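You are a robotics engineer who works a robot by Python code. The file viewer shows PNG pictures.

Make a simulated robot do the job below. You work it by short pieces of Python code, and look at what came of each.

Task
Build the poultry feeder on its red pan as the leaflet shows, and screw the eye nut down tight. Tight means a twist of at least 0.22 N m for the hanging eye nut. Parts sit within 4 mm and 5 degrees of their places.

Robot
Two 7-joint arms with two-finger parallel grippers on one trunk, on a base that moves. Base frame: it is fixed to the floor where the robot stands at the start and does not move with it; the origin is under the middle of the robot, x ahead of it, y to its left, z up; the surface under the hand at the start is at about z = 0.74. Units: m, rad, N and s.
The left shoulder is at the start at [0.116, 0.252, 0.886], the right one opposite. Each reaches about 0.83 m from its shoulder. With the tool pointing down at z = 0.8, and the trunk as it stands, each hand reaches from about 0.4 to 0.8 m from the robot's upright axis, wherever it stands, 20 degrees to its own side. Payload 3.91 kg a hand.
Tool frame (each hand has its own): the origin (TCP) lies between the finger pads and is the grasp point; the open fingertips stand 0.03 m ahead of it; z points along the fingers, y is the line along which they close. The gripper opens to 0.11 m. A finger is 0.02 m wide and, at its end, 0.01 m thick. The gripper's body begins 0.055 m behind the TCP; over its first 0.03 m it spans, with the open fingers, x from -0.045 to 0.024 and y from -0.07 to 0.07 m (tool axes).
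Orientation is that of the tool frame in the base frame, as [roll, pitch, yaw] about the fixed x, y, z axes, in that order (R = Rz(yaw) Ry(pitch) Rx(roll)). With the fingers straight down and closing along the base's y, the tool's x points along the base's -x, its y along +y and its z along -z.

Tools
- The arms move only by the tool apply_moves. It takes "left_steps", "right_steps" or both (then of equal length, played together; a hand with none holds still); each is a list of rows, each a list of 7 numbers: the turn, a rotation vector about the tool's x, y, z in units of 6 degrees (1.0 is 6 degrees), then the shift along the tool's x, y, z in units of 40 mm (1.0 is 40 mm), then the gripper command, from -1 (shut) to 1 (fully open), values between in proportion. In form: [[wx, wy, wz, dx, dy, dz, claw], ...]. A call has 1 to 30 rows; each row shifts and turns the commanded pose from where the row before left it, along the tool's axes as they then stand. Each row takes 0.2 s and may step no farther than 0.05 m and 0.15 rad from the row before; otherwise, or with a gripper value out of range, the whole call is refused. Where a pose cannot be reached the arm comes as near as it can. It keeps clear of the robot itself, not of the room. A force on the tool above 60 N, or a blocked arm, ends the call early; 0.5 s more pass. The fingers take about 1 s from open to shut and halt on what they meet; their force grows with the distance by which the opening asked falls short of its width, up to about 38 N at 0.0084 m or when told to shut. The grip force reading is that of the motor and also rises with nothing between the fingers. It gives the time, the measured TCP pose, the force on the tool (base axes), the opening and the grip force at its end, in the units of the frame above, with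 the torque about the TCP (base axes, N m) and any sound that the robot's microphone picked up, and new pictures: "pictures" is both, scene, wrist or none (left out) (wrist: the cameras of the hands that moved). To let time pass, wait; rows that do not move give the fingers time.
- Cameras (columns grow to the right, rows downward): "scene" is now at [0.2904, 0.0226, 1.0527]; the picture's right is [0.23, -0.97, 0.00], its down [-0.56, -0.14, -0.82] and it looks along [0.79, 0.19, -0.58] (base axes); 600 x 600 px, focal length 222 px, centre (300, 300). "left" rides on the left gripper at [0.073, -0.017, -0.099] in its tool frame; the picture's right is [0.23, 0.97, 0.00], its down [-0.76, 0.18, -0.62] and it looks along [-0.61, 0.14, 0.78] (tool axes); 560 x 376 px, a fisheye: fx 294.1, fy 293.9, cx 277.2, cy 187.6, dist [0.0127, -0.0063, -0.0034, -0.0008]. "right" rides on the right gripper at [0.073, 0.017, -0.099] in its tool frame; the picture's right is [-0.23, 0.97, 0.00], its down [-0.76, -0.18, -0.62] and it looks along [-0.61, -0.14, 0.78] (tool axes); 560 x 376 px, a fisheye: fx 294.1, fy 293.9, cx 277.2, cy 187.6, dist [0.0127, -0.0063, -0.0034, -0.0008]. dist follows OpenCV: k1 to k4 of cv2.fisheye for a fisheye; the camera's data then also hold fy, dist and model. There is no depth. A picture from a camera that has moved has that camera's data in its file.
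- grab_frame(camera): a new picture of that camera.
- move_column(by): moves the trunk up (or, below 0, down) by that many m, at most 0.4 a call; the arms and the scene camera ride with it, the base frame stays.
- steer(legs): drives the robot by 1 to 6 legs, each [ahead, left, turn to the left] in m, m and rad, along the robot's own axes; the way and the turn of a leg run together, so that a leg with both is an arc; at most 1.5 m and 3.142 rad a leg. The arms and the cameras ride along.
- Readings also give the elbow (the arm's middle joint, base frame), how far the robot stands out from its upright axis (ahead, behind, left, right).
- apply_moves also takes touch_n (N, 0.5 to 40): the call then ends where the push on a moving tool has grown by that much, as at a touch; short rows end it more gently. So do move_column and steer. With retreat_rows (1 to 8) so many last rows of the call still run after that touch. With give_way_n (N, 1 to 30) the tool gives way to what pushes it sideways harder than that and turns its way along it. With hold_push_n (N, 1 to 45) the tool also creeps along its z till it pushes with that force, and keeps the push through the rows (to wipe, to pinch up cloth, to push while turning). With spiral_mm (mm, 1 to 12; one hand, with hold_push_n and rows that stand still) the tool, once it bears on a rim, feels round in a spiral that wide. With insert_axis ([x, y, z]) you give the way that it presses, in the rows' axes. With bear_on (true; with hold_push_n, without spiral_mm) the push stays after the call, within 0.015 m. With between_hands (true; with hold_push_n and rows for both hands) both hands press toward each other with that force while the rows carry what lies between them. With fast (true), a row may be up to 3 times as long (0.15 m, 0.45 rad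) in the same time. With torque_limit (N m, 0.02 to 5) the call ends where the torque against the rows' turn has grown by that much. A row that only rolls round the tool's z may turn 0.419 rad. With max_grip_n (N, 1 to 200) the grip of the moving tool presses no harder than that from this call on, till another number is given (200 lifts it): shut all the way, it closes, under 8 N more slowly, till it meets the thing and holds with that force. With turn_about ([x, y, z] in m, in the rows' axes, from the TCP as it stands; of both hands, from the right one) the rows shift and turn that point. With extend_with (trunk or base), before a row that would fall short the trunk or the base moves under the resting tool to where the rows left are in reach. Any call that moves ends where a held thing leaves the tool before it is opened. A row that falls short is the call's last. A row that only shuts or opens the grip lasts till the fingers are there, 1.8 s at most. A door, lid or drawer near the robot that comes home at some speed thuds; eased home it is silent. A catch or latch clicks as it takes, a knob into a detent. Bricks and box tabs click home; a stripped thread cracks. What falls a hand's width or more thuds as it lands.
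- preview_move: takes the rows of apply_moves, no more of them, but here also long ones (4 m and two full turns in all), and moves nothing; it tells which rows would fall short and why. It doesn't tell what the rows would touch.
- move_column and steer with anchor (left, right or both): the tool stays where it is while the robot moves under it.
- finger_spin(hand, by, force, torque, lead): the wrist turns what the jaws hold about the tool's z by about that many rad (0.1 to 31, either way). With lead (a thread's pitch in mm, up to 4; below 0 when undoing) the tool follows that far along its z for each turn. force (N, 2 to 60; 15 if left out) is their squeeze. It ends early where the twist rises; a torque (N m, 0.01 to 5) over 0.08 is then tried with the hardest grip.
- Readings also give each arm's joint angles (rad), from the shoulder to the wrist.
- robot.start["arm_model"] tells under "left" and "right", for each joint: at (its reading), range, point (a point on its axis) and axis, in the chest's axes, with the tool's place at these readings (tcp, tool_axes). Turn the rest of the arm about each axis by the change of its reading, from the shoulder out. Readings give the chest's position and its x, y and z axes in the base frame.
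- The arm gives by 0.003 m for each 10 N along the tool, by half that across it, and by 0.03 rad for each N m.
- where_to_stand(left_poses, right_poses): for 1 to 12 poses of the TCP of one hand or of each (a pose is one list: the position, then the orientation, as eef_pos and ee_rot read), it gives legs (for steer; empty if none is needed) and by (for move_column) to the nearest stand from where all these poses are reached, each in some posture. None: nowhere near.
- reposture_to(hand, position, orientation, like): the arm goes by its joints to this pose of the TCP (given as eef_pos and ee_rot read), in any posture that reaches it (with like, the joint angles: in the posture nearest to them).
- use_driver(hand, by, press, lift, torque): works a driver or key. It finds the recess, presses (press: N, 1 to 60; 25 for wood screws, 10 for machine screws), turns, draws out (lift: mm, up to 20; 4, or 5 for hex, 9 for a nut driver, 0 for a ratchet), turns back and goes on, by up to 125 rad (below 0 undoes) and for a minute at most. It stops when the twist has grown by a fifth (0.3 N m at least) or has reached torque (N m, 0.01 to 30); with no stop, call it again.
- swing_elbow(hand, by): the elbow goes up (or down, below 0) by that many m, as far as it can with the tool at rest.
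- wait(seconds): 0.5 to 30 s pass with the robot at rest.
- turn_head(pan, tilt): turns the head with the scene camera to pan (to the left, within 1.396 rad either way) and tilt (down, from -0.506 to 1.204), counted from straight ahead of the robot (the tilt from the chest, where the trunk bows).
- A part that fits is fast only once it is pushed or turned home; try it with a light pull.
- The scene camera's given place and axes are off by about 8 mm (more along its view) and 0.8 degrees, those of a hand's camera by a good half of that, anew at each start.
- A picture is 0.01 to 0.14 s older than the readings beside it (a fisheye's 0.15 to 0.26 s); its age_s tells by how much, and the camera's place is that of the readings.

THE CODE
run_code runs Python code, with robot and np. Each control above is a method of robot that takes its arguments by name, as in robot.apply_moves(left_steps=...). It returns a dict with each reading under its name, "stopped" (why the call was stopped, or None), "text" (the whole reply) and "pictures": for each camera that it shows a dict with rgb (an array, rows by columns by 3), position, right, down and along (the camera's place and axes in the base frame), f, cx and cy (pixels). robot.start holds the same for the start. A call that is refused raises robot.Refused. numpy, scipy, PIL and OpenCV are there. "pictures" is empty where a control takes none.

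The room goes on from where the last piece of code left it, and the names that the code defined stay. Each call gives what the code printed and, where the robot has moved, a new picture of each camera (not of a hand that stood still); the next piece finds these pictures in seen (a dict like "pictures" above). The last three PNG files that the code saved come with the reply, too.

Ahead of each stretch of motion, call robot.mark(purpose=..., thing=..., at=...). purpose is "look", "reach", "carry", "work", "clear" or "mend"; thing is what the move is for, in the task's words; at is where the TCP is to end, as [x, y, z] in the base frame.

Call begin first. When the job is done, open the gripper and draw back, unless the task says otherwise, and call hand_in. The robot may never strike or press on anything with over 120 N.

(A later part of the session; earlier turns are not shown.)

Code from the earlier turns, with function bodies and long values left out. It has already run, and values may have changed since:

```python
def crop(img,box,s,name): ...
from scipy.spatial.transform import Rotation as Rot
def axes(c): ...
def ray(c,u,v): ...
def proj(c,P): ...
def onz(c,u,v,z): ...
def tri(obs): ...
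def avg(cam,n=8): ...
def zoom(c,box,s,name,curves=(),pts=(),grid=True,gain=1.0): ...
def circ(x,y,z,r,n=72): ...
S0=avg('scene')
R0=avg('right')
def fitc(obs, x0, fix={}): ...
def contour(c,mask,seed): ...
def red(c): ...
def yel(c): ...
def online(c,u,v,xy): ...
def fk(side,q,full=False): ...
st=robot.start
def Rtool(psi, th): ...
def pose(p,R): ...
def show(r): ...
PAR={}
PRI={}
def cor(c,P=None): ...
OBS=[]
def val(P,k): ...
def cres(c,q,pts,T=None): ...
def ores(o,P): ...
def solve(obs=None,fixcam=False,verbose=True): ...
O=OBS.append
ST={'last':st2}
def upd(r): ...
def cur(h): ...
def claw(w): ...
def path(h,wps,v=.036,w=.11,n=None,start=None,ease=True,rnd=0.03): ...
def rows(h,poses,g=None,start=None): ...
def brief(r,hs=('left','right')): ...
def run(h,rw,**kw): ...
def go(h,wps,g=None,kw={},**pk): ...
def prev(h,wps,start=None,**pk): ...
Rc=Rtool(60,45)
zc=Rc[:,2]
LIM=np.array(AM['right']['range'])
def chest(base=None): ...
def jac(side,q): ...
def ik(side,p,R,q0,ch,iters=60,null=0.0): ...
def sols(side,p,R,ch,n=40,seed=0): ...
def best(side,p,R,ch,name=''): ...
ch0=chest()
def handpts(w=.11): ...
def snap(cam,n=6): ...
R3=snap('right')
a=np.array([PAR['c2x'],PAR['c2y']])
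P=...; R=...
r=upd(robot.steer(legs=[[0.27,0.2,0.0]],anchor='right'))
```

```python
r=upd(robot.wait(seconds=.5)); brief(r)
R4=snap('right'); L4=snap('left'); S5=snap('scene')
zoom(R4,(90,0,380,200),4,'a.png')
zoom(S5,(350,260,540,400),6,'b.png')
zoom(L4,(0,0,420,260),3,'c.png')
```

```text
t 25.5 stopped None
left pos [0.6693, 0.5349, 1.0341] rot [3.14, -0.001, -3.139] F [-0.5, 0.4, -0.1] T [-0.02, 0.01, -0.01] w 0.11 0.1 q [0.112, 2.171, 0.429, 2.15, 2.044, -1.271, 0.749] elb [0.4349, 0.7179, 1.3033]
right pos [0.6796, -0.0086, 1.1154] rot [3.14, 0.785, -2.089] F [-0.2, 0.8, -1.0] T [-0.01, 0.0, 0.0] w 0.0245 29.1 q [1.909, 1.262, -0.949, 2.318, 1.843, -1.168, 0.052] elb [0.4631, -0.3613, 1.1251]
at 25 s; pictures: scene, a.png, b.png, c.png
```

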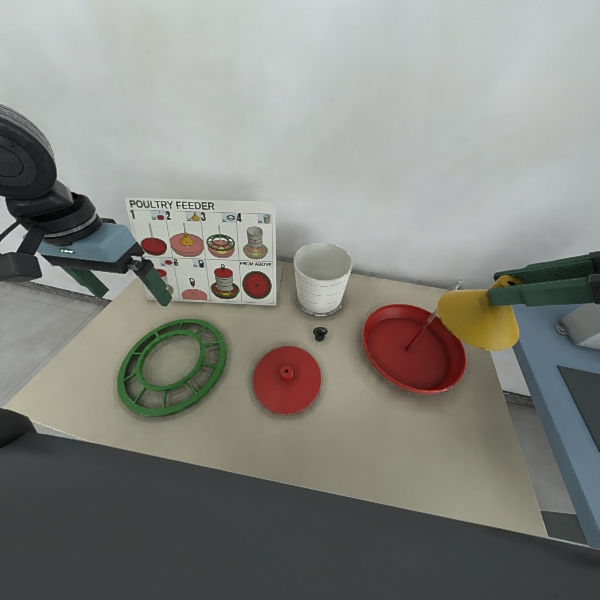

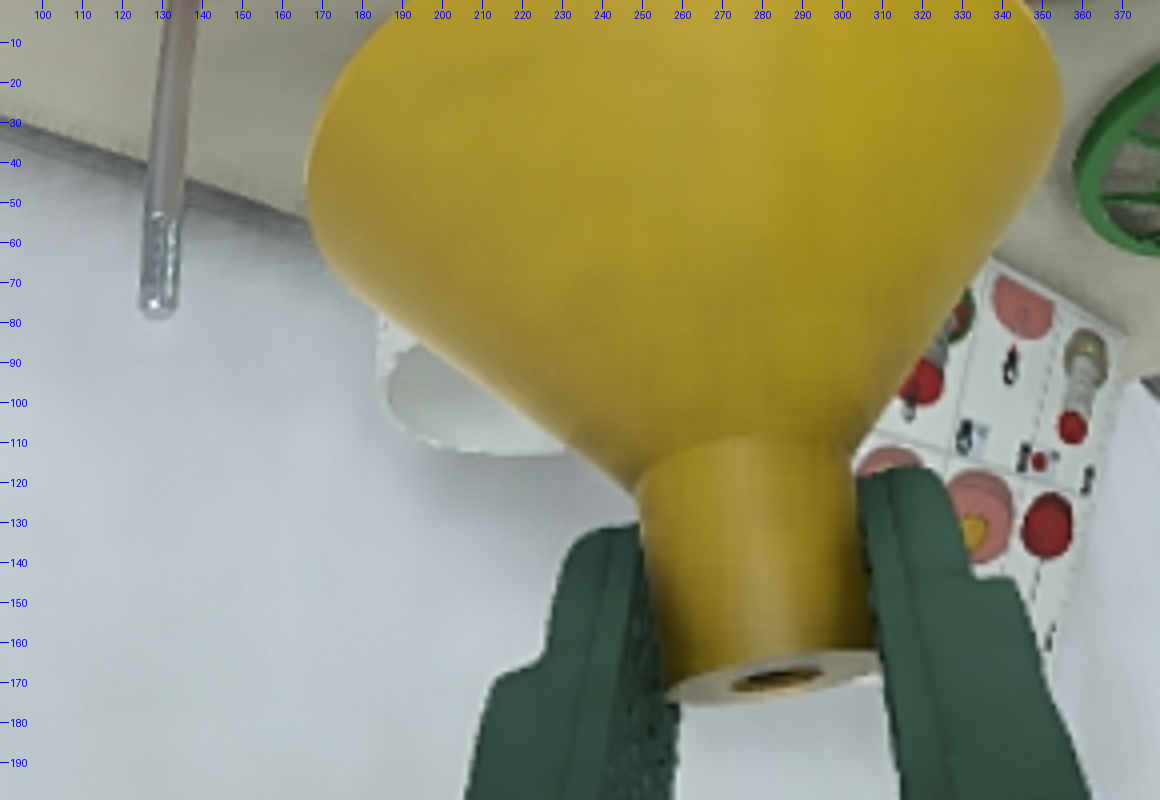

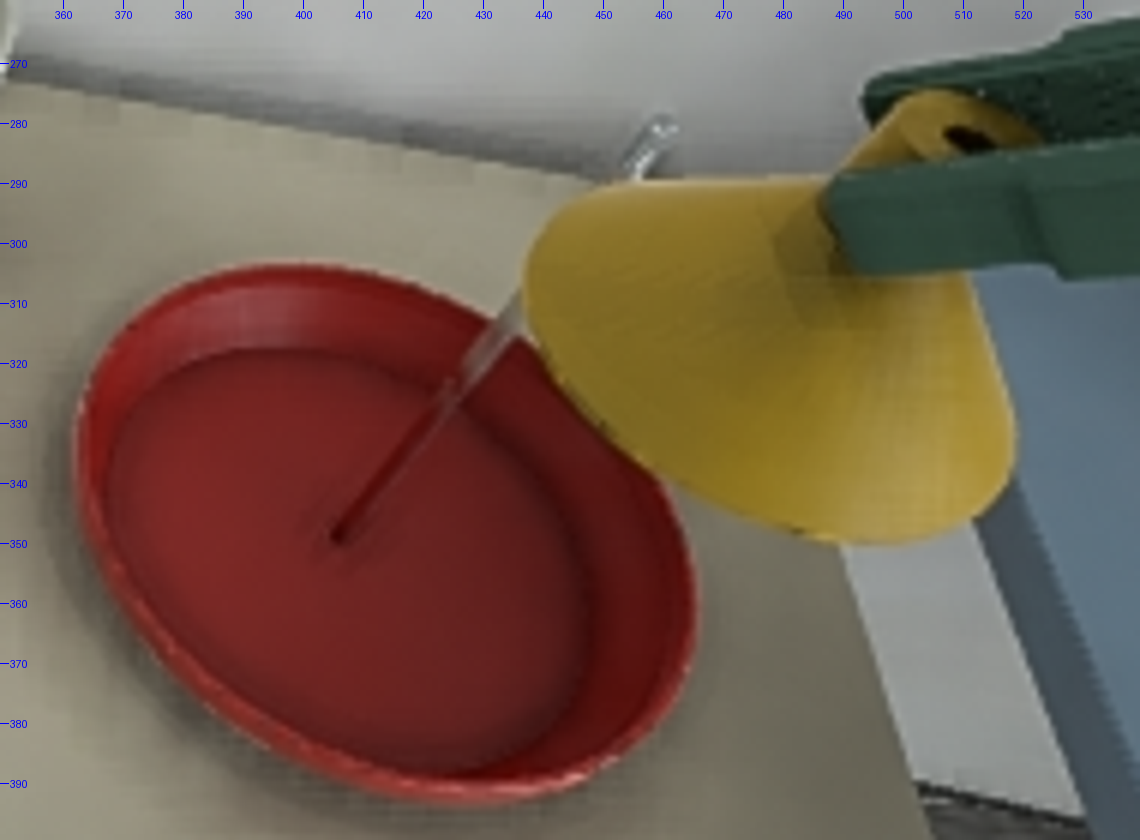

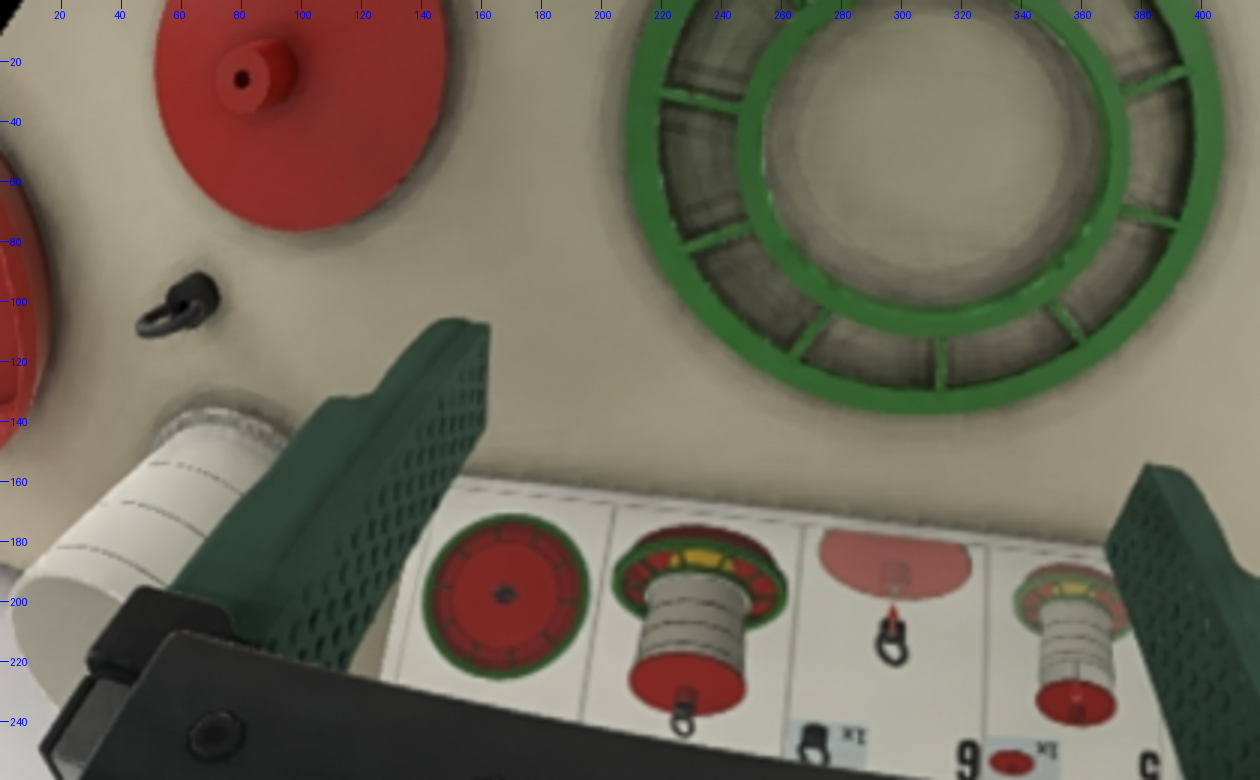

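```python
PAR.update(ftz=.03,ftx=.01,fty=0.,ktx=-.0055,ktz=.0141); PRI.update(ftz=(.03,.001),ftx=(.01,.001),fty=(0,.0007))
def toolT(c,h):
    # tool pose consistent with the camera's own given pose
    return c['tcp']
R0['tcp']=(np.array(st['right_eef_pos']),Rot.from_euler('xyz',st['right_ee_rot']).as_matrix())
def tip(c,w,sx,sy,uv):
    PAR.setdefault('ftz',.03)
    O(('pt',c,uv,((lambda P:sx*P['ftx']),(lambda P:sy*(w/2+P['fty'])),'ftz'),1.2,c['tcp']))
tip(L4,.11,1,-1,(162.5,107.5));tip(L4,.11,-1,-1,(161.3,142.5));tip(L4,.11,1,1,(381.8,154));tip(L4,.11,-1,1,(368,182))
tip(R0,.11,1,1,(389,104));tip(R0,.11,-1,1,(390.5,138));tip(R0,.11,1,-1,(173,149));tip(R0,.11,-1,-1,(187.3,177.5))
tip(R3,.0498,1,-1,(226,135.5));tip(R3,.0498,-1,-1,(237.2,165));tip(R3,.0498,1,1,(329.7,114.3))
O(('pt',R4,(129,76),('px','py','pz'),.8)); O(('vline',R4,[(134.7,5),(132.6,25),(131.2,40),(130,55)],('px','py'),1.))
O(('pt',S5,(460,280.2),('px','py','pz'),.5)); O(('pt',S5,(405.3,349.2),('px','py','pfz'),.6))
O(('circ',S5,[(361.5,335),(368,317),(397,303.3),(430,312),(465.8,362),(455,383),(429,393.3),(395,385),(370,363)],('px','py','prz','pr'),.7))
O(('pt',S5,(511,282.8),('ktx',0.,'ktz'),.6,R4['tcp'])); O(('pt',R4,(283.7,168.8),('ktx',0.,'ktz'),.8,R4['tcp']))
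O(('pt',L4,(80,25.8),('lx','ly','lz'),.6)); O(('pt',L4,(60.3,101.5),('nx','ny','nz'),.7)); O(('pt',L4,(167.8,197.8),('fx','fy','fz'),.6))
def darkc(c,u,v,r=3):
    g=c['rgb'].astype(float).sum(2)[v-r:v+r+1,u-r:u+r+1]; w=np.clip(np.percentile(g,60)-g,0,None)**2; yy,xx=np.mgrid[-r:r+1,-r:r+1]
    return (u+(w*xx).sum()/w.sum(),v+(w*yy).sum()/w.sum())
print(darkc(S5,286,371),darkc(S5,257,285,2))
O(('pt',S5,darkc(S5,286,371),('lx','ly','lz'),.5)); O(('pt',S5,darkc(S5,257,285,2),('fx','fy','fz'),.5))
O(('circ',S5,contour(S5,red(S5),(287,395))[::40],('lx','ly','lrz','lr'),1.))
OBS[19]=OBS[19][:4]+(5.,)
solve()
```

```text
(np.float64(286.1019219140695), np.float64(370.72834578110445)) (np.float64(256.31248141171807), np.float64(284.8677836158752))
L0=0.0031±0.6, L1=0.0003±0.8, L2=0.0040±0.9, L3=0.0011±1.8, L4=0.0013±2.2, L5=-0.0072±1.9, R0=-0.0009±0.3, R1=0.0021±0.7, R2=0.0030±0.6, R3=-0.0004±1.4, R4=-0.0033±1.4, R5=-0.0019±1.0, S0=-0.0012±1.0, S1=-0.0070±0.9, S2=-0.0051±0.8, S3=0.0008±1.3, S4=0.0024±1.6, S5=0.0060±1.3, c2x=0.6065±0.7, c2y=0.1127±0.8, cr=0.0504±0.3, cx=0.5246±0.5, cy=0.0746±0.5, cz=0.8092±0.7, ftz=0.0276±1.0, fx=0.9127±1.1, fy=0.4216±0.9, fz=0.8002±1.1, hbr=0.0775±2.5, hr=0.0802±1.1, hx=0.9532±3.9, hy=0.2326±1.8, hz=0.8973±1.6, ktx=-0.0049±0.7, ktz=0.0121±0.8, lr=0.0847±0.2, lrz=0.7493±0.8, lx=0.6669±0.6, ly=0.2790±0.7, lz=0.7873±0.9, nx=0.7976±1.2, ny=0.2121±1.0, nz=0.7581±1.1, pfz=0.7457±1.1, pr=0.1239±0.4, prz=0.7886±0.7, px=0.7936±0.9, py=-0.0240±0.6, pz=1.0115±0.9, tz=0.7408±0.8
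rms [0.15, 0.08, 0.1, 0.28, 0.31, 0.12, 0.06, 0.13, 0.12, 0.15, 0.44, 0.64, 0.49, 0.47, 0.37, 0.67, 0.39, 0.3, 0.12, 4.21, 0.41, 0.3, 0.22, 0.74, 1.03, 0.74, 0.48, 0.55, 0.94, 0.21, 0.02, 0.07, 0.27, 0.08, 0.08, 0.52, 0.38, 0.85, 0.32, 0.4, 0.2, 1.06, 0.42, 0.18, 0.36, 0.17, 0.17, 0.57, 0.21, 1.08, 2.25, 0.34, 1.34, 0.67, 0.66, 0.73, 1.42, 0.71, 0.69, 0.92, 0.46, 0.58, 2.39, 1.32, 0.26, 0.27, 0.25, 0.25, 1.76, 0.08, 0.67, 0.55, 0.11, 0.32, 0.13, 0.14, 0.37]
at 25 s; pictures: none, as the robot has not moved
```

```python
kt=np.array([-.0052,0,.0127])
rod=np.array([PAR['px'],PAR['py'],PAR['pz']])
above=rod+[0,0,.008+.0684]-Rc@kt
print(above)
ps=path('right',[(above+[-.02,0,.008],Rc),(above,Rc)],v=.025,rnd=.015); ps+=[ps[-1]]*2
r=run('right',rows('right',ps))
S6=snap('scene'); R5=snap('right',3)
P,R=cur('right'); top=P+R@kt; print('cone top',top)
zoom(cor(S6),(390,200,520,360),7,'a.png',curves=[circ(*top[:2],top[2]-.0684,.0504),circ(*top,.005,12),np.linspace([*rod[:2],.745],rod,30)])
```

```text
[ 0.7873 -0.035   1.0932]
t 27.3 stopped None
right pos [0.7874, -0.0359, 1.0924] rot [3.138, 0.788, -2.101] F [0.0, -0.4, -0.9] T [-0.01, -0.01, 0.02] w 0.0245 29.0 q [1.834, 1.1, -0.984, 1.948, 1.789, -1.203, -0.211] elb [0.5065, -0.3372, 1.1062]
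  > right joints allow a turn about the tool's z of: [3.142, -2.793]
cone top [ 0.7938 -0.0249  1.0871]
at 27 s; pictures: scene, right, a.png
```

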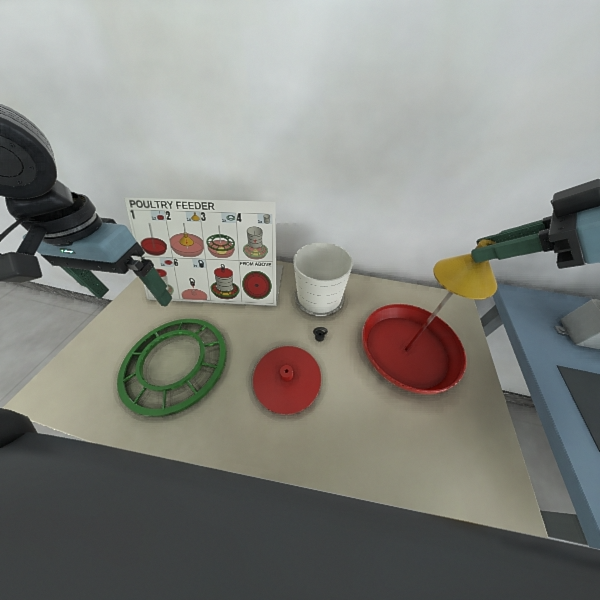

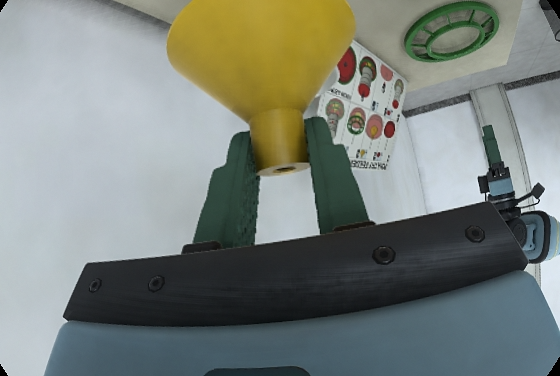

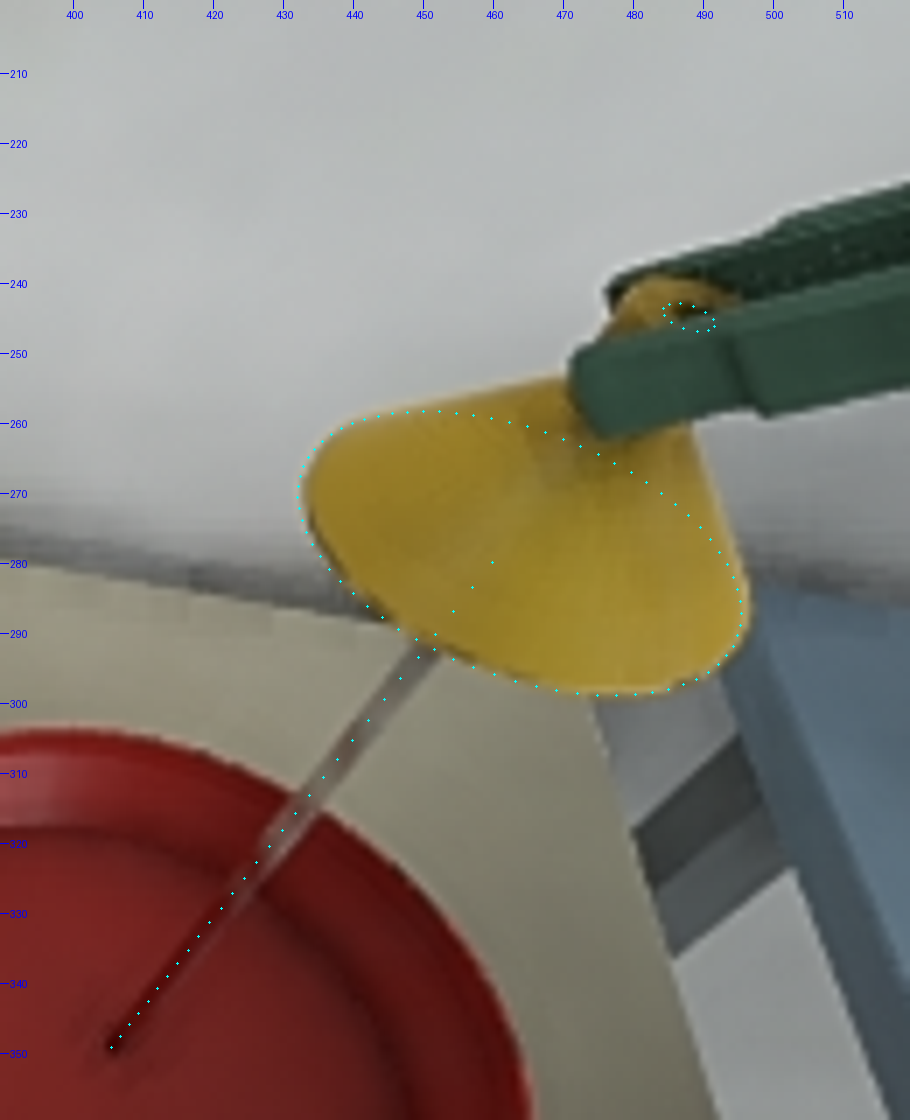

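```python
ps=[(above+[0,0,-d],Rc) for d in np.arange(.005,.0951,.005)]
r=run('right',rows('right',ps),touch_n=2.5)
```

```text
t 31.6 stopped None
right pos [0.7866, -0.0345, 0.9993] rot [3.14, 0.788, -2.099] F [1.3, -0.9, -0.4] T [-0.03, -0.05, -0.01] w 0.0245 29.8 q [1.656, 1.15, -1.066, 2.002, 1.688, -1.002, -0.283] elb [0.4898, -0.3469, 1.0783]
  > right joints allow a turn about the tool's z of: [3.316, -2.618]
at 32 s; pictures: scene, right
```

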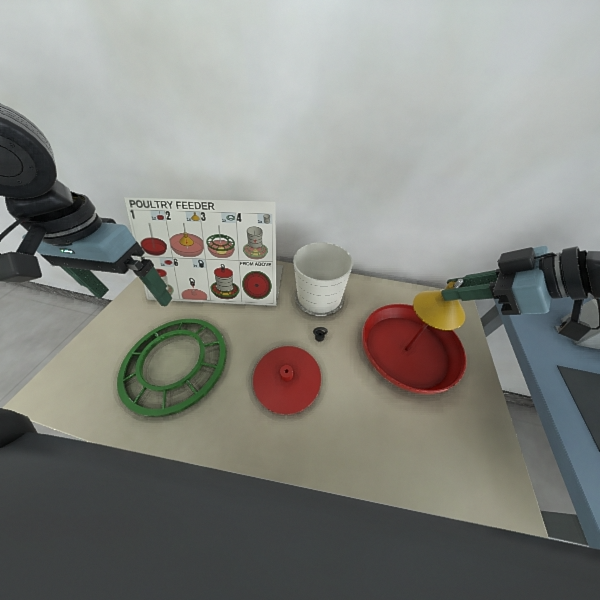

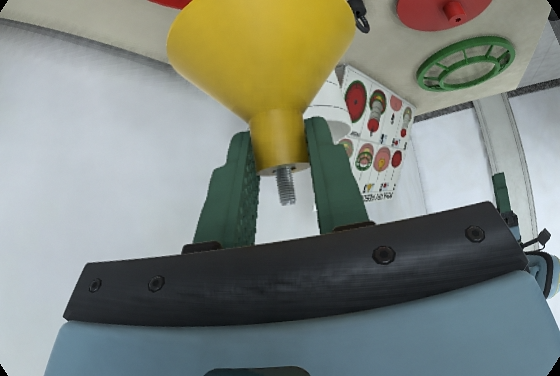

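```python
Rrod=snap('right',3); Rrod_state=cur('right')
xy=np.array([.7873,-.035])
r=go('right',[([*xy,.834],Rc)],v=.018)
ps=[(np.array([*xy,z]),Rc) for z in np.arange(.830,.809,-.003)]
r=run('right',rows('right',ps),touch_n=3)
```

```text
t 34.5 stopped None
right pos [0.7896, -0.0368, 0.8335] rot [3.141, 0.779, -2.085] F [-1.2, 0.3, -0.4] T [0.01, 0.04, -0.01] w 0.0245 28.9 q [1.386, 1.091, -1.222, 1.864, 1.559, -0.691, -0.49] elb [0.4809, -0.3342, 1.0233]
  > right joints allow a turn about the tool's z of: [3.491, -2.443]
t 36.3 stopped stopped in row 7 (right hand): the force on the tool changed by as much as was asked; the commanded pose now lies on the row's line, as far along as the tool got
right pos [0.7855, -0.0344, 0.8189] rot [-3.132, 0.785, -2.089] F [0.4, -0.5, 0.9] T [-0.01, 0.01, 0.0] w 0.0245 29.4 q [1.356, 1.084, -1.227, 1.857, 1.525, -0.654, -0.485] elb [0.4812, -0.3342, 1.0198]
  > right joints allow a turn about the tool's z of: [3.491, -2.443]
  > stopped in row 7 (right hand): the force on the tool changed by as much as was asked; the commanded pose now lies on the row's line, as far along as the tool got
at 36 s; pictures: scene, right
```

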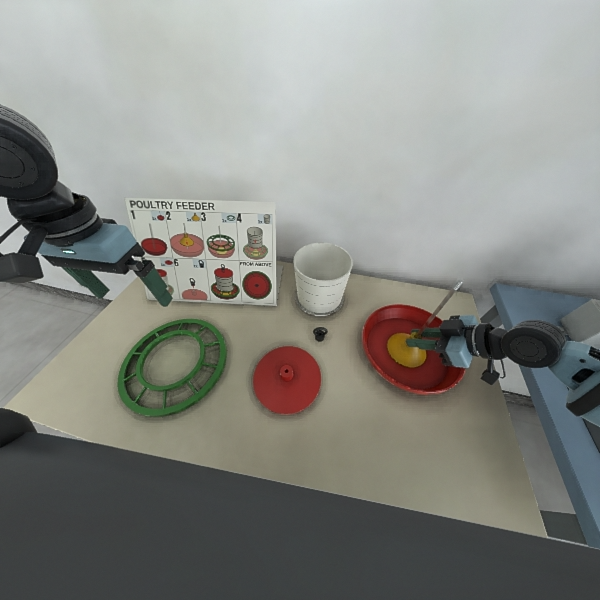

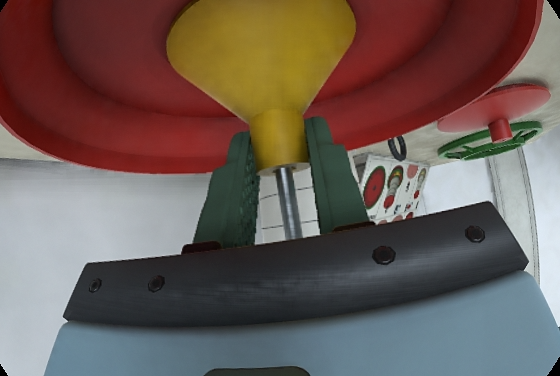

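```python
def grn(c):
    a=c['rgb'].astype(float); return (a[...,1]>1.25*a[...,0])&(a[...,1]>1.45*a[...,2])
zoom(L4,(200,0,420,150),6,'a.png')
zoom(S5,(110,310,235,425),9,'b.png')
zoom(R4,(350,0,465,75),10,'c.png')
```

```text
at 36 s; pictures: a.png, b.png, c.png
```

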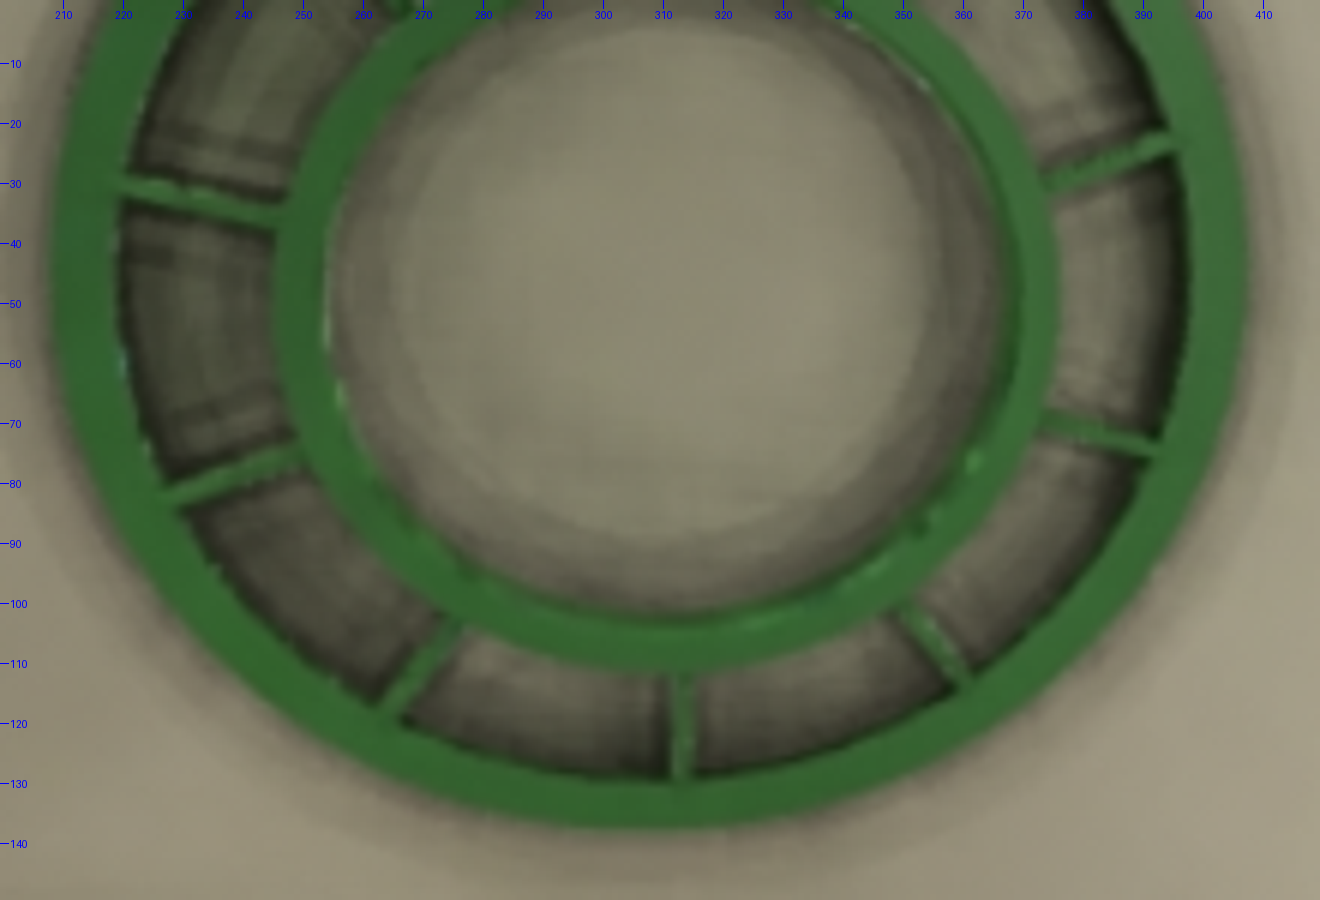

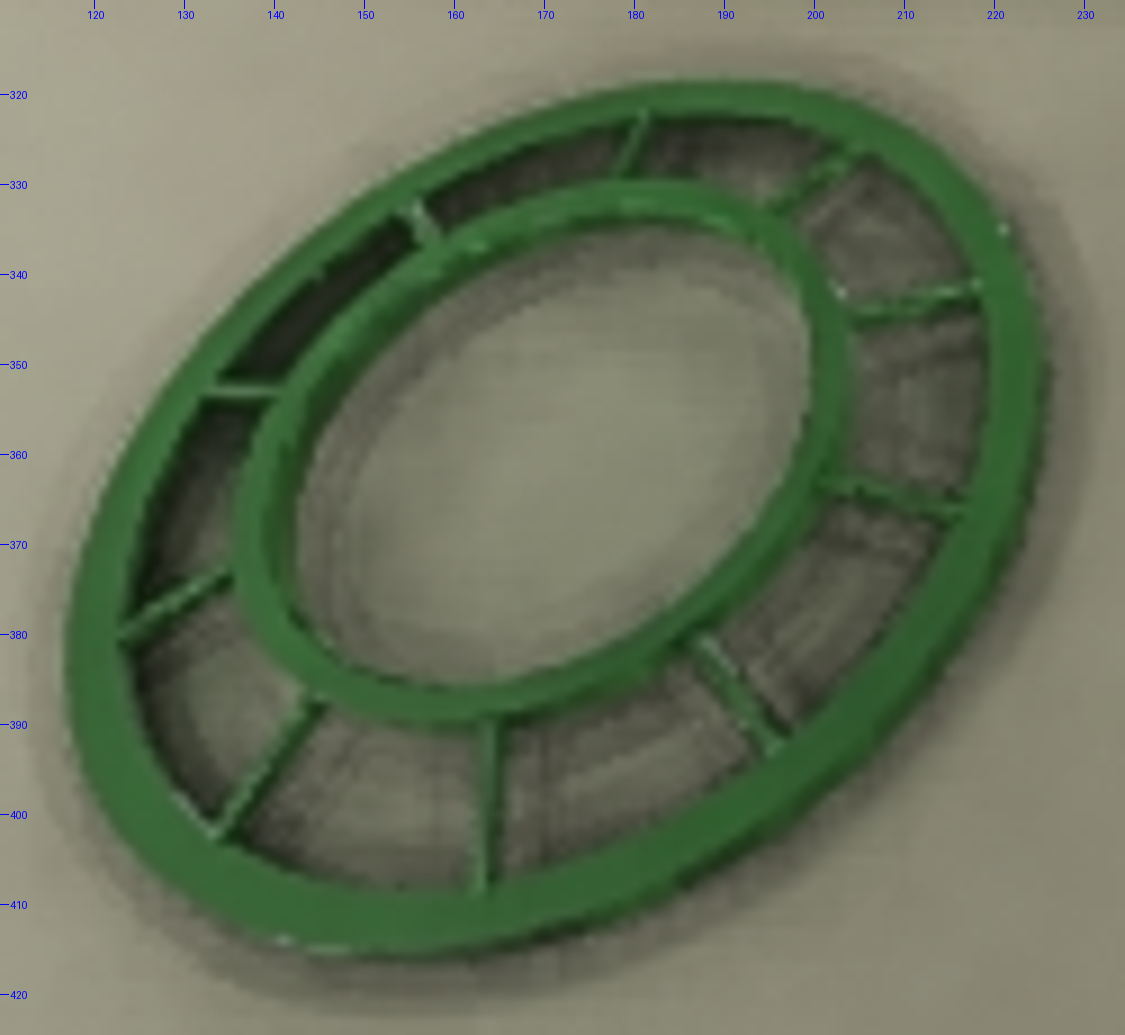

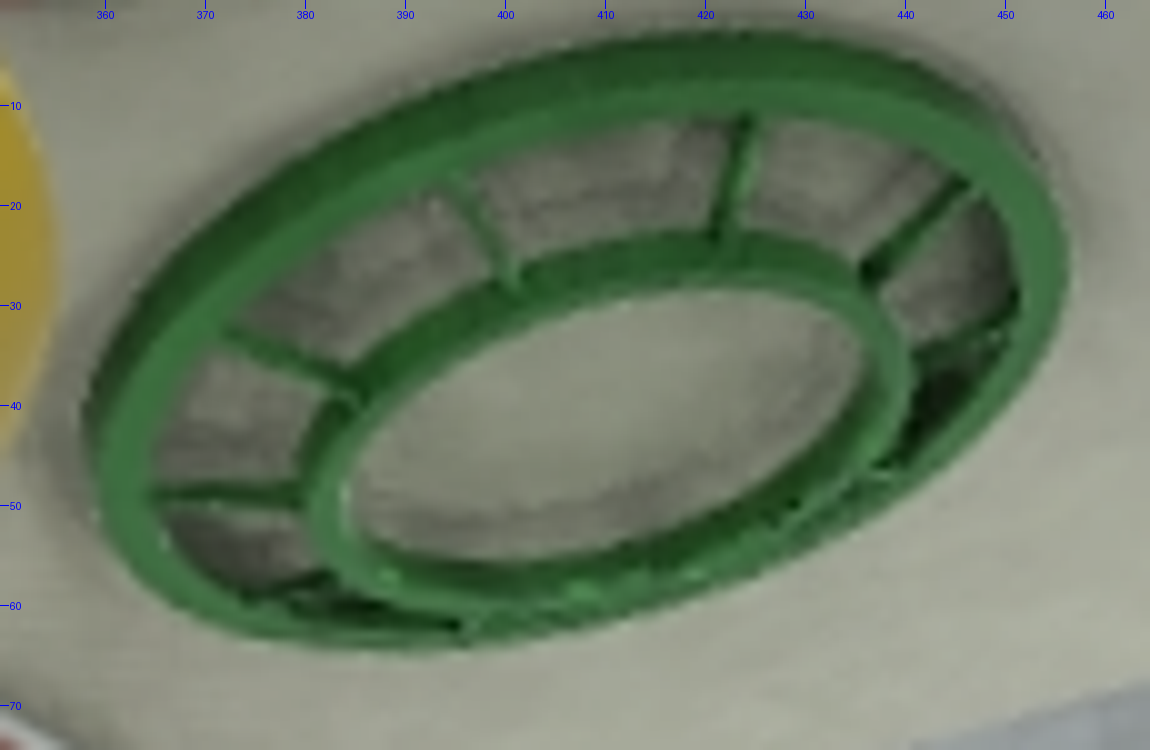

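```python
PAR.update(gx=.66,gy=.57,gr=.131,gz=.754,gr2=.117,giz=.77,gir=.07,gior=.08)
G=[]
G.append(('circ',L4,[(208.3,45),(213,12),(215,80),(240,115),(275,133),(310,137.7),(345,132),(380,110),(400,80),(407.5,45),(402,12)],('gx','gy','gz','gr'),.7))
G.append(('circ',L4,[(219,48),(225,15),(236,94),(255,113),(290,128),(335,126),(380,95),(397.7,45),(390,11)],('gx','gy','gz','gr2'),.7))
G.append(('circ',S5,[(116.7,381),(125,355),(150,332.5),(190,318.3),(212,324.5),(130,409)],('gx','gy','gz','gr'),.5))
G.append(('circ',S5,[(123.7,385),(140,406),(155,408.7),(180,402.5),(207,381),(219,352),(212,331),(190,322.3),(168,326.3),(143,341)],('gx','gy','gz','gr2'),.5))
G.append(('circ',R4,[(364.3,46),(382,23),(408,12),(435,12.3),(451,26),(368,57)],('gx','gy','gz','gr2'),.6))
G.append(('circ',R4,[(422,2.5),(400,6),(378,17.5),(363,32),(445,8)],('gx','gy','tz','gr'),.6))
G.append(('circ',S0,[(88,325.5),(130,318.5),(160,304),(70,322),(175,294)],('gx','gy','tz','gr'),.6))
G.append(('circ',L4,[(245,47),(255,14),(257,87),(290,108.5),(310,111.5),(335,107),(365,84),(376,47),(367,15)],('gx','gy','giz','gior'),.7))
G.append(('circ',S5,[(135.5,367),(150,342),(181,329.3),(198,336),(140,384)],('gx','gy','giz','gior'),.5))
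G.append(('circ',R4,[(380.3,51),(387,59),(440.5,37),(436,45.5)],('gx','gy','giz','gior'),.7))
G.append(('circ',L4,[(253.5,47),(262,20),(265,83),(290,100),(310,103.3),(335,98),(360,75),(368.5,47),(358,18)],('gx','gy','giz','gir'),1.))
G.append(('circ',R4,[(384.3,48),(392,37.5),(405,31),(421,28.2),(433,31)],('gx','gy','giz','gir'),.7))
tz0=PAR['tz']; PRI['tz']=(tz0,.0005); solve(G,fixcam=True); PRI['tz']=(.741,.004)
gc=np.array([PAR['gx'],PAR['gy']])
for uv in [(221,30.5),(229,82.5),(265,117),(313,128),(359,112),(391,74),(393,23.5)]:
    p=onz(cor(L4),*uv,PAR['gz'])[:2]-gc; print(np.degrees(np.arctan2(p[1],p[0])).round(1),np.degrees(np.arctan2(p[1],p[0])).round(1)%36,np.linalg.norm(p).round(4))
```

```text
gior=0.0822±0.4, gir=0.0709±0.4, giz=0.7669±0.8, gr=0.1313±0.4, gr2=0.1169±0.3, gx=0.6631±0.3, gy=0.5788±0.3, gz=0.7517±0.7, tz=0.7414±0.5
rms [0.67, 0.46, 0.65, 0.41, 0.67, 0.63, 0.83, 0.44, 0.52, 0.59, 0.63, 0.23]
-89.5 18.5 0.1157
-53.4 18.6 0.116
-17.8 18.2 0.1145
18.0 18.0 0.115
53.8 17.799999999999997 0.1139
90.2 18.200000000000003 0.1153
126.1 18.099999999999994 0.1139
at 36 s; pictures: none, as the robot has not moved
```

```python
rg=(PAR['gr']+PAR['gr2'])/2
def gpose(c,phi,z): return np.array([c[0]+rg*np.cos(np.radians(phi)),c[1]+rg*np.sin(np.radians(phi)),z])
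for phi,psi,phi2 in [(144,54,144),(144,-126,144),(180,90,144),(180,-90,144),(108,18,120)]:
    Rg=Rtool(psi,0); Rg2=Rtool(psi+phi2-phi,0); print(phi,psi)
    prev('left',[(gpose(gc,phi,.83),Rtool(psi/2,0)),(gpose(gc,phi,.772),Rg),(gpose(gc,phi,.85),Rg),([.6,.32,1.075],Rg2),(gpose(rod,phi2,1.075),Rg2),(gpose(rod,phi2,.81),Rg2)])
ch=chest()
for psi in (54,-126):
    best('left',gpose(gc,144,.772),Rtool(psi,0),ch,f'pick {psi}')
    best('left',gpose(rod,144,1.075),Rtool(psi,0),ch,'above')
    best('left',gpose(rod,144,.81),Rtool(psi,0),ch,'down')
```

```text
144 54
left hand would fall short: row 4, 5, 6 (row 4: joint 4 at its end (1 is at the shoulder); short by 0.256 m and 0.0 rad; another posture of the arm reaches the last pose; with extend_with the robot looks for a place from which the rows are in reach)
144 -126
left hand would fall short: row 4, 5, 6 (row 4: joint 4 at its end (1 is at the shoulder); short by 0.257 m and 0.0 rad; another posture of the arm reaches the last pose; with extend_with the robot looks for a place from which the rows are in reach)
180 90
left hand would fall short: row 4, 5, 6 (row 4: joint 4 at its end (1 is at the shoulder); short by 0.345 m and 0.628 rad; another posture of the arm reaches the last pose; with extend_with the robot looks for a place from which the rows are in reach)
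180 -90
left hand would fall short: row 4, 5, 6 (row 4: joint 4 at its end (1 is at the shoulder); short by 0.345 m and 0.628 rad; another posture of the arm reaches the last pose; with extend_with the robot looks for a place from which the rows are in reach)
108 18
left hand would fall short: row 5, 6 (row 5: joint 2 at its end (1 is at the shoulder); short by 0.245 m and 0.0 rad; another posture of the arm reaches the last pose; with extend_with the robot looks for a place from which the rows are in reach)
pick 54 23
    0.32 [-0.17  1.11  0.33  2.19 -2.08  1.5  -1.78] [0.27 0.75 1.  ]
    0.32 [-0.03  1.92 -0.34  2.19 -1.87  0.69 -1.4 ] [0.41 0.77 1.2 ]
    0.32 [ 0.87  1.67 -1.05  2.19  1.22 -0.99  1.6 ] [0.35 0.78 1.14]
    0.32 [ 1.05  1.66 -1.22  2.19  1.22 -1.01  1.59] [0.34 0.78 1.13]
above 9
    0.14 [ 2.17 -0.25 -1.26  1.25 -1.55  1.87 -0.68] [0.65 0.34 1.17]
    0.12 [ 2.15 -0.25 -1.25  1.25 -1.57  1.88 -0.68] [0.65 0.34 1.17]
    0.09 [ 2.12 -0.26 -1.21  1.25  1.53 -1.92  2.46] [0.65 0.34 1.16]
    0.02 [ 2.06 -0.29 -1.13  1.25  1.44 -1.99  2.45] [0.65 0.33 1.14]
down 7
    0.19 [ 1.68 -0.21 -1.54  1.26 -1.95  1.56 -0.73] [0.63 0.35 1.01]
    0.17 [ 1.5  -0.23 -1.32  1.26 -2.2   1.73 -0.83] [0.61 0.34 0.97]
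    0.18 [ 1.53 -0.23 -1.36  1.26  0.99 -1.7   2.34] [0.61 0.35 0.98]
    0.17 [ 1.5  -0.23 -1.32  1.26  0.94 -1.73  2.32] [0.61 0.34 0.97]
pick -126 21
    0.32 [-0.57  1.39  0.53  2.19 -1.97  1.2   1.51] [0.31 0.78 1.08]
    0.32 [-0.61  1.4   0.55  2.19 -1.97  1.19  1.51] [0.31 0.78 1.09]
    0.32 [-0.79  1.44  0.71  2.19  1.18 -1.14 -1.61] [0.32 0.78 1.1 ]
    0.32 [-0.54  1.38  0.5   2.19  1.16 -1.21 -1.64] [0.31 0.78 1.08]
above 8
    0.0 [ 2.04 -0.3  -1.11  1.25 -1.74  2.01  2.45] [0.65 0.33 1.14]
    0.0 [ 2.04 -0.3  -1.11  1.25 -1.73  2.01  2.45] [0.65 0.33 1.14]
    0.0 [ 2.04 -0.3  -1.11  1.25  1.41 -2.01 -0.69] [0.65 0.33 1.14]
    0.0 [ 2.04 -0.3  -1.11  1.25  1.41 -2.01 -0.69] [0.65 0.33 1.14]
down 5
    0.01 [ 1.16 -0.4  -0.89  1.26 -2.81  1.96  1.99] [0.54 0.3  0.91]
    0.0 [ 1.16 -0.4  -0.88  1.26 -2.82  1.96  1.98] [0.54 0.3  0.91]
    0.16 [ 1.49 -0.24 -1.31  1.26  0.92 -1.74 -0.83] [0.61 0.34 0.97]
    0.05 [ 1.23 -0.35 -0.98  1.26  0.47 -1.93 -1.07] [0.55 0.31 0.92]
at 36 s; pictures: scene
```

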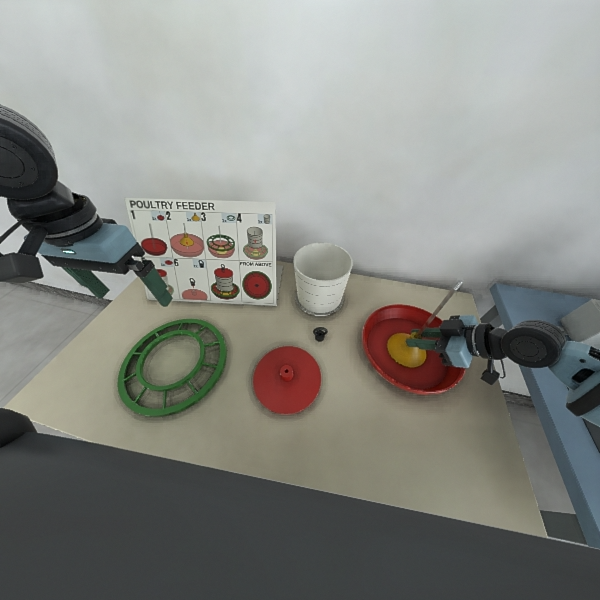

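```python
def margin(side,p,R,ch,sg=-1,n=14):
    s=[x for x in sols(side,p,R,ch,n=n) if np.sign(x[1][5])==sg]
    if not s: return -1,None,None
    best_=None
    for m,q,el in sorted(s,key=lambda x:-x[0])[:2]:
        for _ in range(8):
            q2,e,el2=ik(side,p,R,q,ch,null=.3)
            if e<1e-3: q,el=q2,el2
            m=min((q-LIM[:,0]).min(),(LIM[:,1]-q).min())
            if best_ is None or m>best_[0]: best_=(m,q,el)
    return best_
def chb(x,y,th):
    Rz=Rot.from_euler('z',th).as_matrix(); return Rz@np.array([0.047,0,1.1367])+[x,y,0],Rz@ch0[1]
for th in (0,-.25):
  for phi in (72,108,144):
    for z in (1.065,.81):
        m,q,el=margin('left',gpose(rod,phi,z),Rtool(phi-90,0),chb(.27,.198,th))
        print(th,phi,z,round(m,2),None if q is None else (q.round(2),el.round(2)))
```

```text
0 72 1.065 -1 None
0 72 0.81 -1 None
0 108 1.065 -1 None
0 108 0.81 -1 None
0 144 1.065 -1 None
0 144 0.81 -1 None
-0.25 72 1.065 -1 None
-0.25 72 0.81 0.44 (array([ 1.68,  0.17, -1.35,  1.19,  1.17, -1.57,  0.92]), array([0.7 , 0.37, 1.01]))
-0.25 108 1.065 -1 None
-0.25 108 0.81 -1 None
-0.25 144 1.065 0.33 (array([ 2.32,  0.12, -1.5 ,  1.56,  1.83, -1.67,  2.66]), array([0.71, 0.35, 1.22]))
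-0.25 144 0.81 0.37 (array([ 1.62,  0.11, -1.44,  1.56,  1.14, -1.64,  2.6 ]), array([0.69, 0.36, 0.99]))
at 36 s; pictures: none, as the robot has not moved
```

```python
def allik(side,p,R,ch,n=120):
    cp,C=ch; sg=1 if side=='left' else -1
    pt=C.T@(np.array(p,float)-cp); Rt=C.T@R
    S=np.array([.02,.252*sg,0]); W=pt-.19*Rt[:,2]-S; d=np.linalg.norm(W)
    u=np.array([.03,0,-.3328]); f=np.array([-.03,0,-.3072])
    js=np.linspace(0.2,2.7,500); ws=u+Rot.from_rotvec(np.outer(js,[0,-1,0])).apply(f); ds=np.linalg.norm(ws,axis=1)
    if d>ds[0] or d<ds[-1]: return []
    j4=np.interp(-d,-ds,js); R4_=Rot.from_rotvec([0,-j4,0]); w=u+R4_.apply(f)
    Ra=Rot.align_vectors([W/d],[w/np.linalg.norm(w)])[0]
    ang=np.linspace(-np.pi,np.pi,n,endpoint=False)
    Rs=Rot.from_rotvec(np.outer(ang,W/d))*Ra
    e=Rs.as_euler('YXZ'); Rw=(Rs*R4_).inv()*Rot.from_matrix(Rt@np.diag([-1,1,-1.])); ew=Rw.as_euler('ZYZ')
    el=(Rs.apply(u)+S)@C.T+cp; out=[]
    wrap=lambda a:(a+np.pi)%(2*np.pi)-np.pi
    for i in range(n):
        for a in (e[i],np.array([e[i,0]+np.pi,np.pi-e[i,1],e[i,2]+np.pi])):
            for b in (ew[i],np.array([ew[i,0]+np.pi,-ew[i,1],ew[i,2]+np.pi])):
                q=wrap(np.array([-a[0],sg*a[1],sg*a[2],j4,sg*b[0],-b[1],sg*b[2]]))
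                m=min((q-LIM[:,0]).min(),(LIM[:,1]-q).min())
                if m>=0: out.append((m,q,el[i]))
    return out
for s in ('left','right'):
    o=allik(s,*cur(s),chest()); qq=np.array(ST['last'][s+'_joint angles']); b=min(o,key=lambda x:np.abs(x[1]-qq).sum()); print(b[1].round(2),qq)
def margin(side,p,R,ch,sg=-1):
    o=[x for x in allik(side,p,R,ch) if np.sign(x[1][5])==sg]
    return max(o,key=lambda x:x[0]) if o else (-1,None,None)
def pm(name,side,p,R,ch,sg=-1):
    m,q,el=margin(side,p,R,ch,sg); print(name,round(m,2),'' if q is None else f'{q.round(2)} {el.round(2)}')
for th in (0,-.25):
  for phi in (72,108,144):
    for z in (1.065,.81): pm(f'{th} {phi} {z}','left',gpose(rod,phi,z),Rtool(phi-90,0),chb(.27,.198,th))
for phi in (72,108,144): pm(f'pick {phi}','left',gpose(gc,phi,.772),Rtool(phi-90,0),chest())
```

```text
[ 0.1   2.17  0.44  2.15  2.04 -1.27  0.75] [ 0.108  2.171  0.429  2.15   2.042 -1.267  0.749]
[ 1.33  1.08 -1.2   1.86  1.52 -0.66 -0.48] [ 1.356  1.084 -1.227  1.857  1.525 -0.654 -0.485]
0 72 1.065 0.11 [ 2.3  -0.29 -1.56  0.66  1.77 -1.72  0.65] [0.64 0.33 1.2 ]
0 72 0.81 0.11 [ 1.81 -0.29 -1.58  0.66  1.38 -1.42  0.65] [0.64 0.33 1.05]
0 108 1.065 0.28 [ 2.35 -0.12 -1.58  1.18  1.86 -1.65  1.62] [0.65 0.38 1.22]
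0 108 0.81 0.28 [ 1.76 -0.12 -1.57  1.18  1.28 -1.49  1.62] [0.65 0.38 1.03]
0 144 1.065 0.19 [ 2.4  -0.21 -1.58  1.26  1.92 -1.6   2.42] [0.64 0.35 1.24]
0 144 0.81 0.19 [ 1.72 -0.21 -1.57  1.26  1.23 -1.54  2.42] [0.64 0.35 1.02]
-0.25 72 1.065 0.49 [ 2.48  0.15 -1.88  1.19  2.05 -1.52  0.9 ] [0.7  0.37 1.26]
-0.25 72 0.81 0.58 [ 1.83  0.18 -1.6   1.19  1.39 -1.42  0.96] [0.72 0.38 1.05]
-0.25 108 1.065 0.47 [ 2.47  0.24 -1.74  1.52  1.97 -1.53  1.8 ] [0.7  0.4  1.25]
-0.25 108 0.81 0.64 [ 1.9   0.23 -1.75  1.52  1.43 -1.35  1.87] [0.72 0.39 1.07]
-0.25 144 1.065 0.42 [ 2.53  0.1  -1.75  1.56  2.05 -1.46  2.58] [0.69 0.36 1.28]
-0.25 144 0.81 0.38 [ 1.64  0.11 -1.46  1.56  1.16 -1.62  2.61] [0.69 0.36 1.  ]
pick 72 0.83 [ 1.74  1.35 -1.71  1.68  1.45 -1.14  0.05] [0.43 0.77 1.09]
pick 108 0.59 [ 0.14  1.28  0.04  1.92  1.2  -1.39  0.65] [0.33 0.77 1.03]
pick 144 0.32 [-0.05  0.93  0.34  2.19  0.97 -1.66  1.26] [0.26 0.72 0.95]
at 36 s; pictures: none, as the robot has not moved
```

```python
wait_R=np.array([.685,-.215,.95])
robot.mark(purpose='clear',thing='yellow cone',at=list(map(float,wait_R)))
P,R=cur('right')
ps=path('right',[(P-.07*zc,Rc),(wait_R,Rc)],v=.034)
rw=[[0,0,0,0,0,0,claw(.045)]]+rows('right',ps,claw(.045))
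print(robot.preview_move(right_steps=rw)['text'])
r=run('right',rw)
Rg=Rtool(18,0); gp=gpose(gc,108,.772); gpre=gp+[0,0,.075]
o=[x for x in allik('left',gpre,Rg,chest()) if x[1][5]<0 and x[0]>.3 and x[1][1]<1.5]
for x in o[::2]: print(round(x[0],2),x[1].round(2),x[2].round(2))
```

```text
every row is in reach
t 39.2 stopped None
right pos [0.6855, -0.2153, 0.9497] rot [-3.139, 0.793, -2.094] F [0.4, 1.6, -0.6] T [0.04, -0.02, 0.01] w 0.0448 0.1 q [1.319, 1.738, -1.066, 1.995, 2.307, -0.833, -1.126] elb [0.3249, -0.3871, 1.1569]
  > right joints allow a turn about the tool's z of: [4.538, -1.92]
0.31 [ 2.48  0.    2.26  2.02 -1.74 -0.79 -1.48] [0.65 0.47 1.25]
0.35 [ 2.41 -0.05  2.2   2.02 -1.68 -0.88 -1.5 ] [0.65 0.46 1.23]
0.3 [ 2.34 -0.1   2.13  2.02 -1.62 -0.97 -1.51] [0.66 0.44 1.21]
0.35 [ 0.12  1.22  0.32  2.02  1.25 -1.66  0.63] [0.32 0.77 1.02]
0.43 [ 0.03  1.3   0.35  2.02  1.3  -1.57  0.66] [0.33 0.77 1.04]
0.49 [-0.11  1.38  0.42  2.02  1.35 -1.49  0.68] [0.33 0.78 1.07]
0.49 [-0.39  1.45  0.64  2.02  1.4  -1.4   0.7 ] [0.33 0.78 1.1 ]
at 39 s; pictures: scene, right
```

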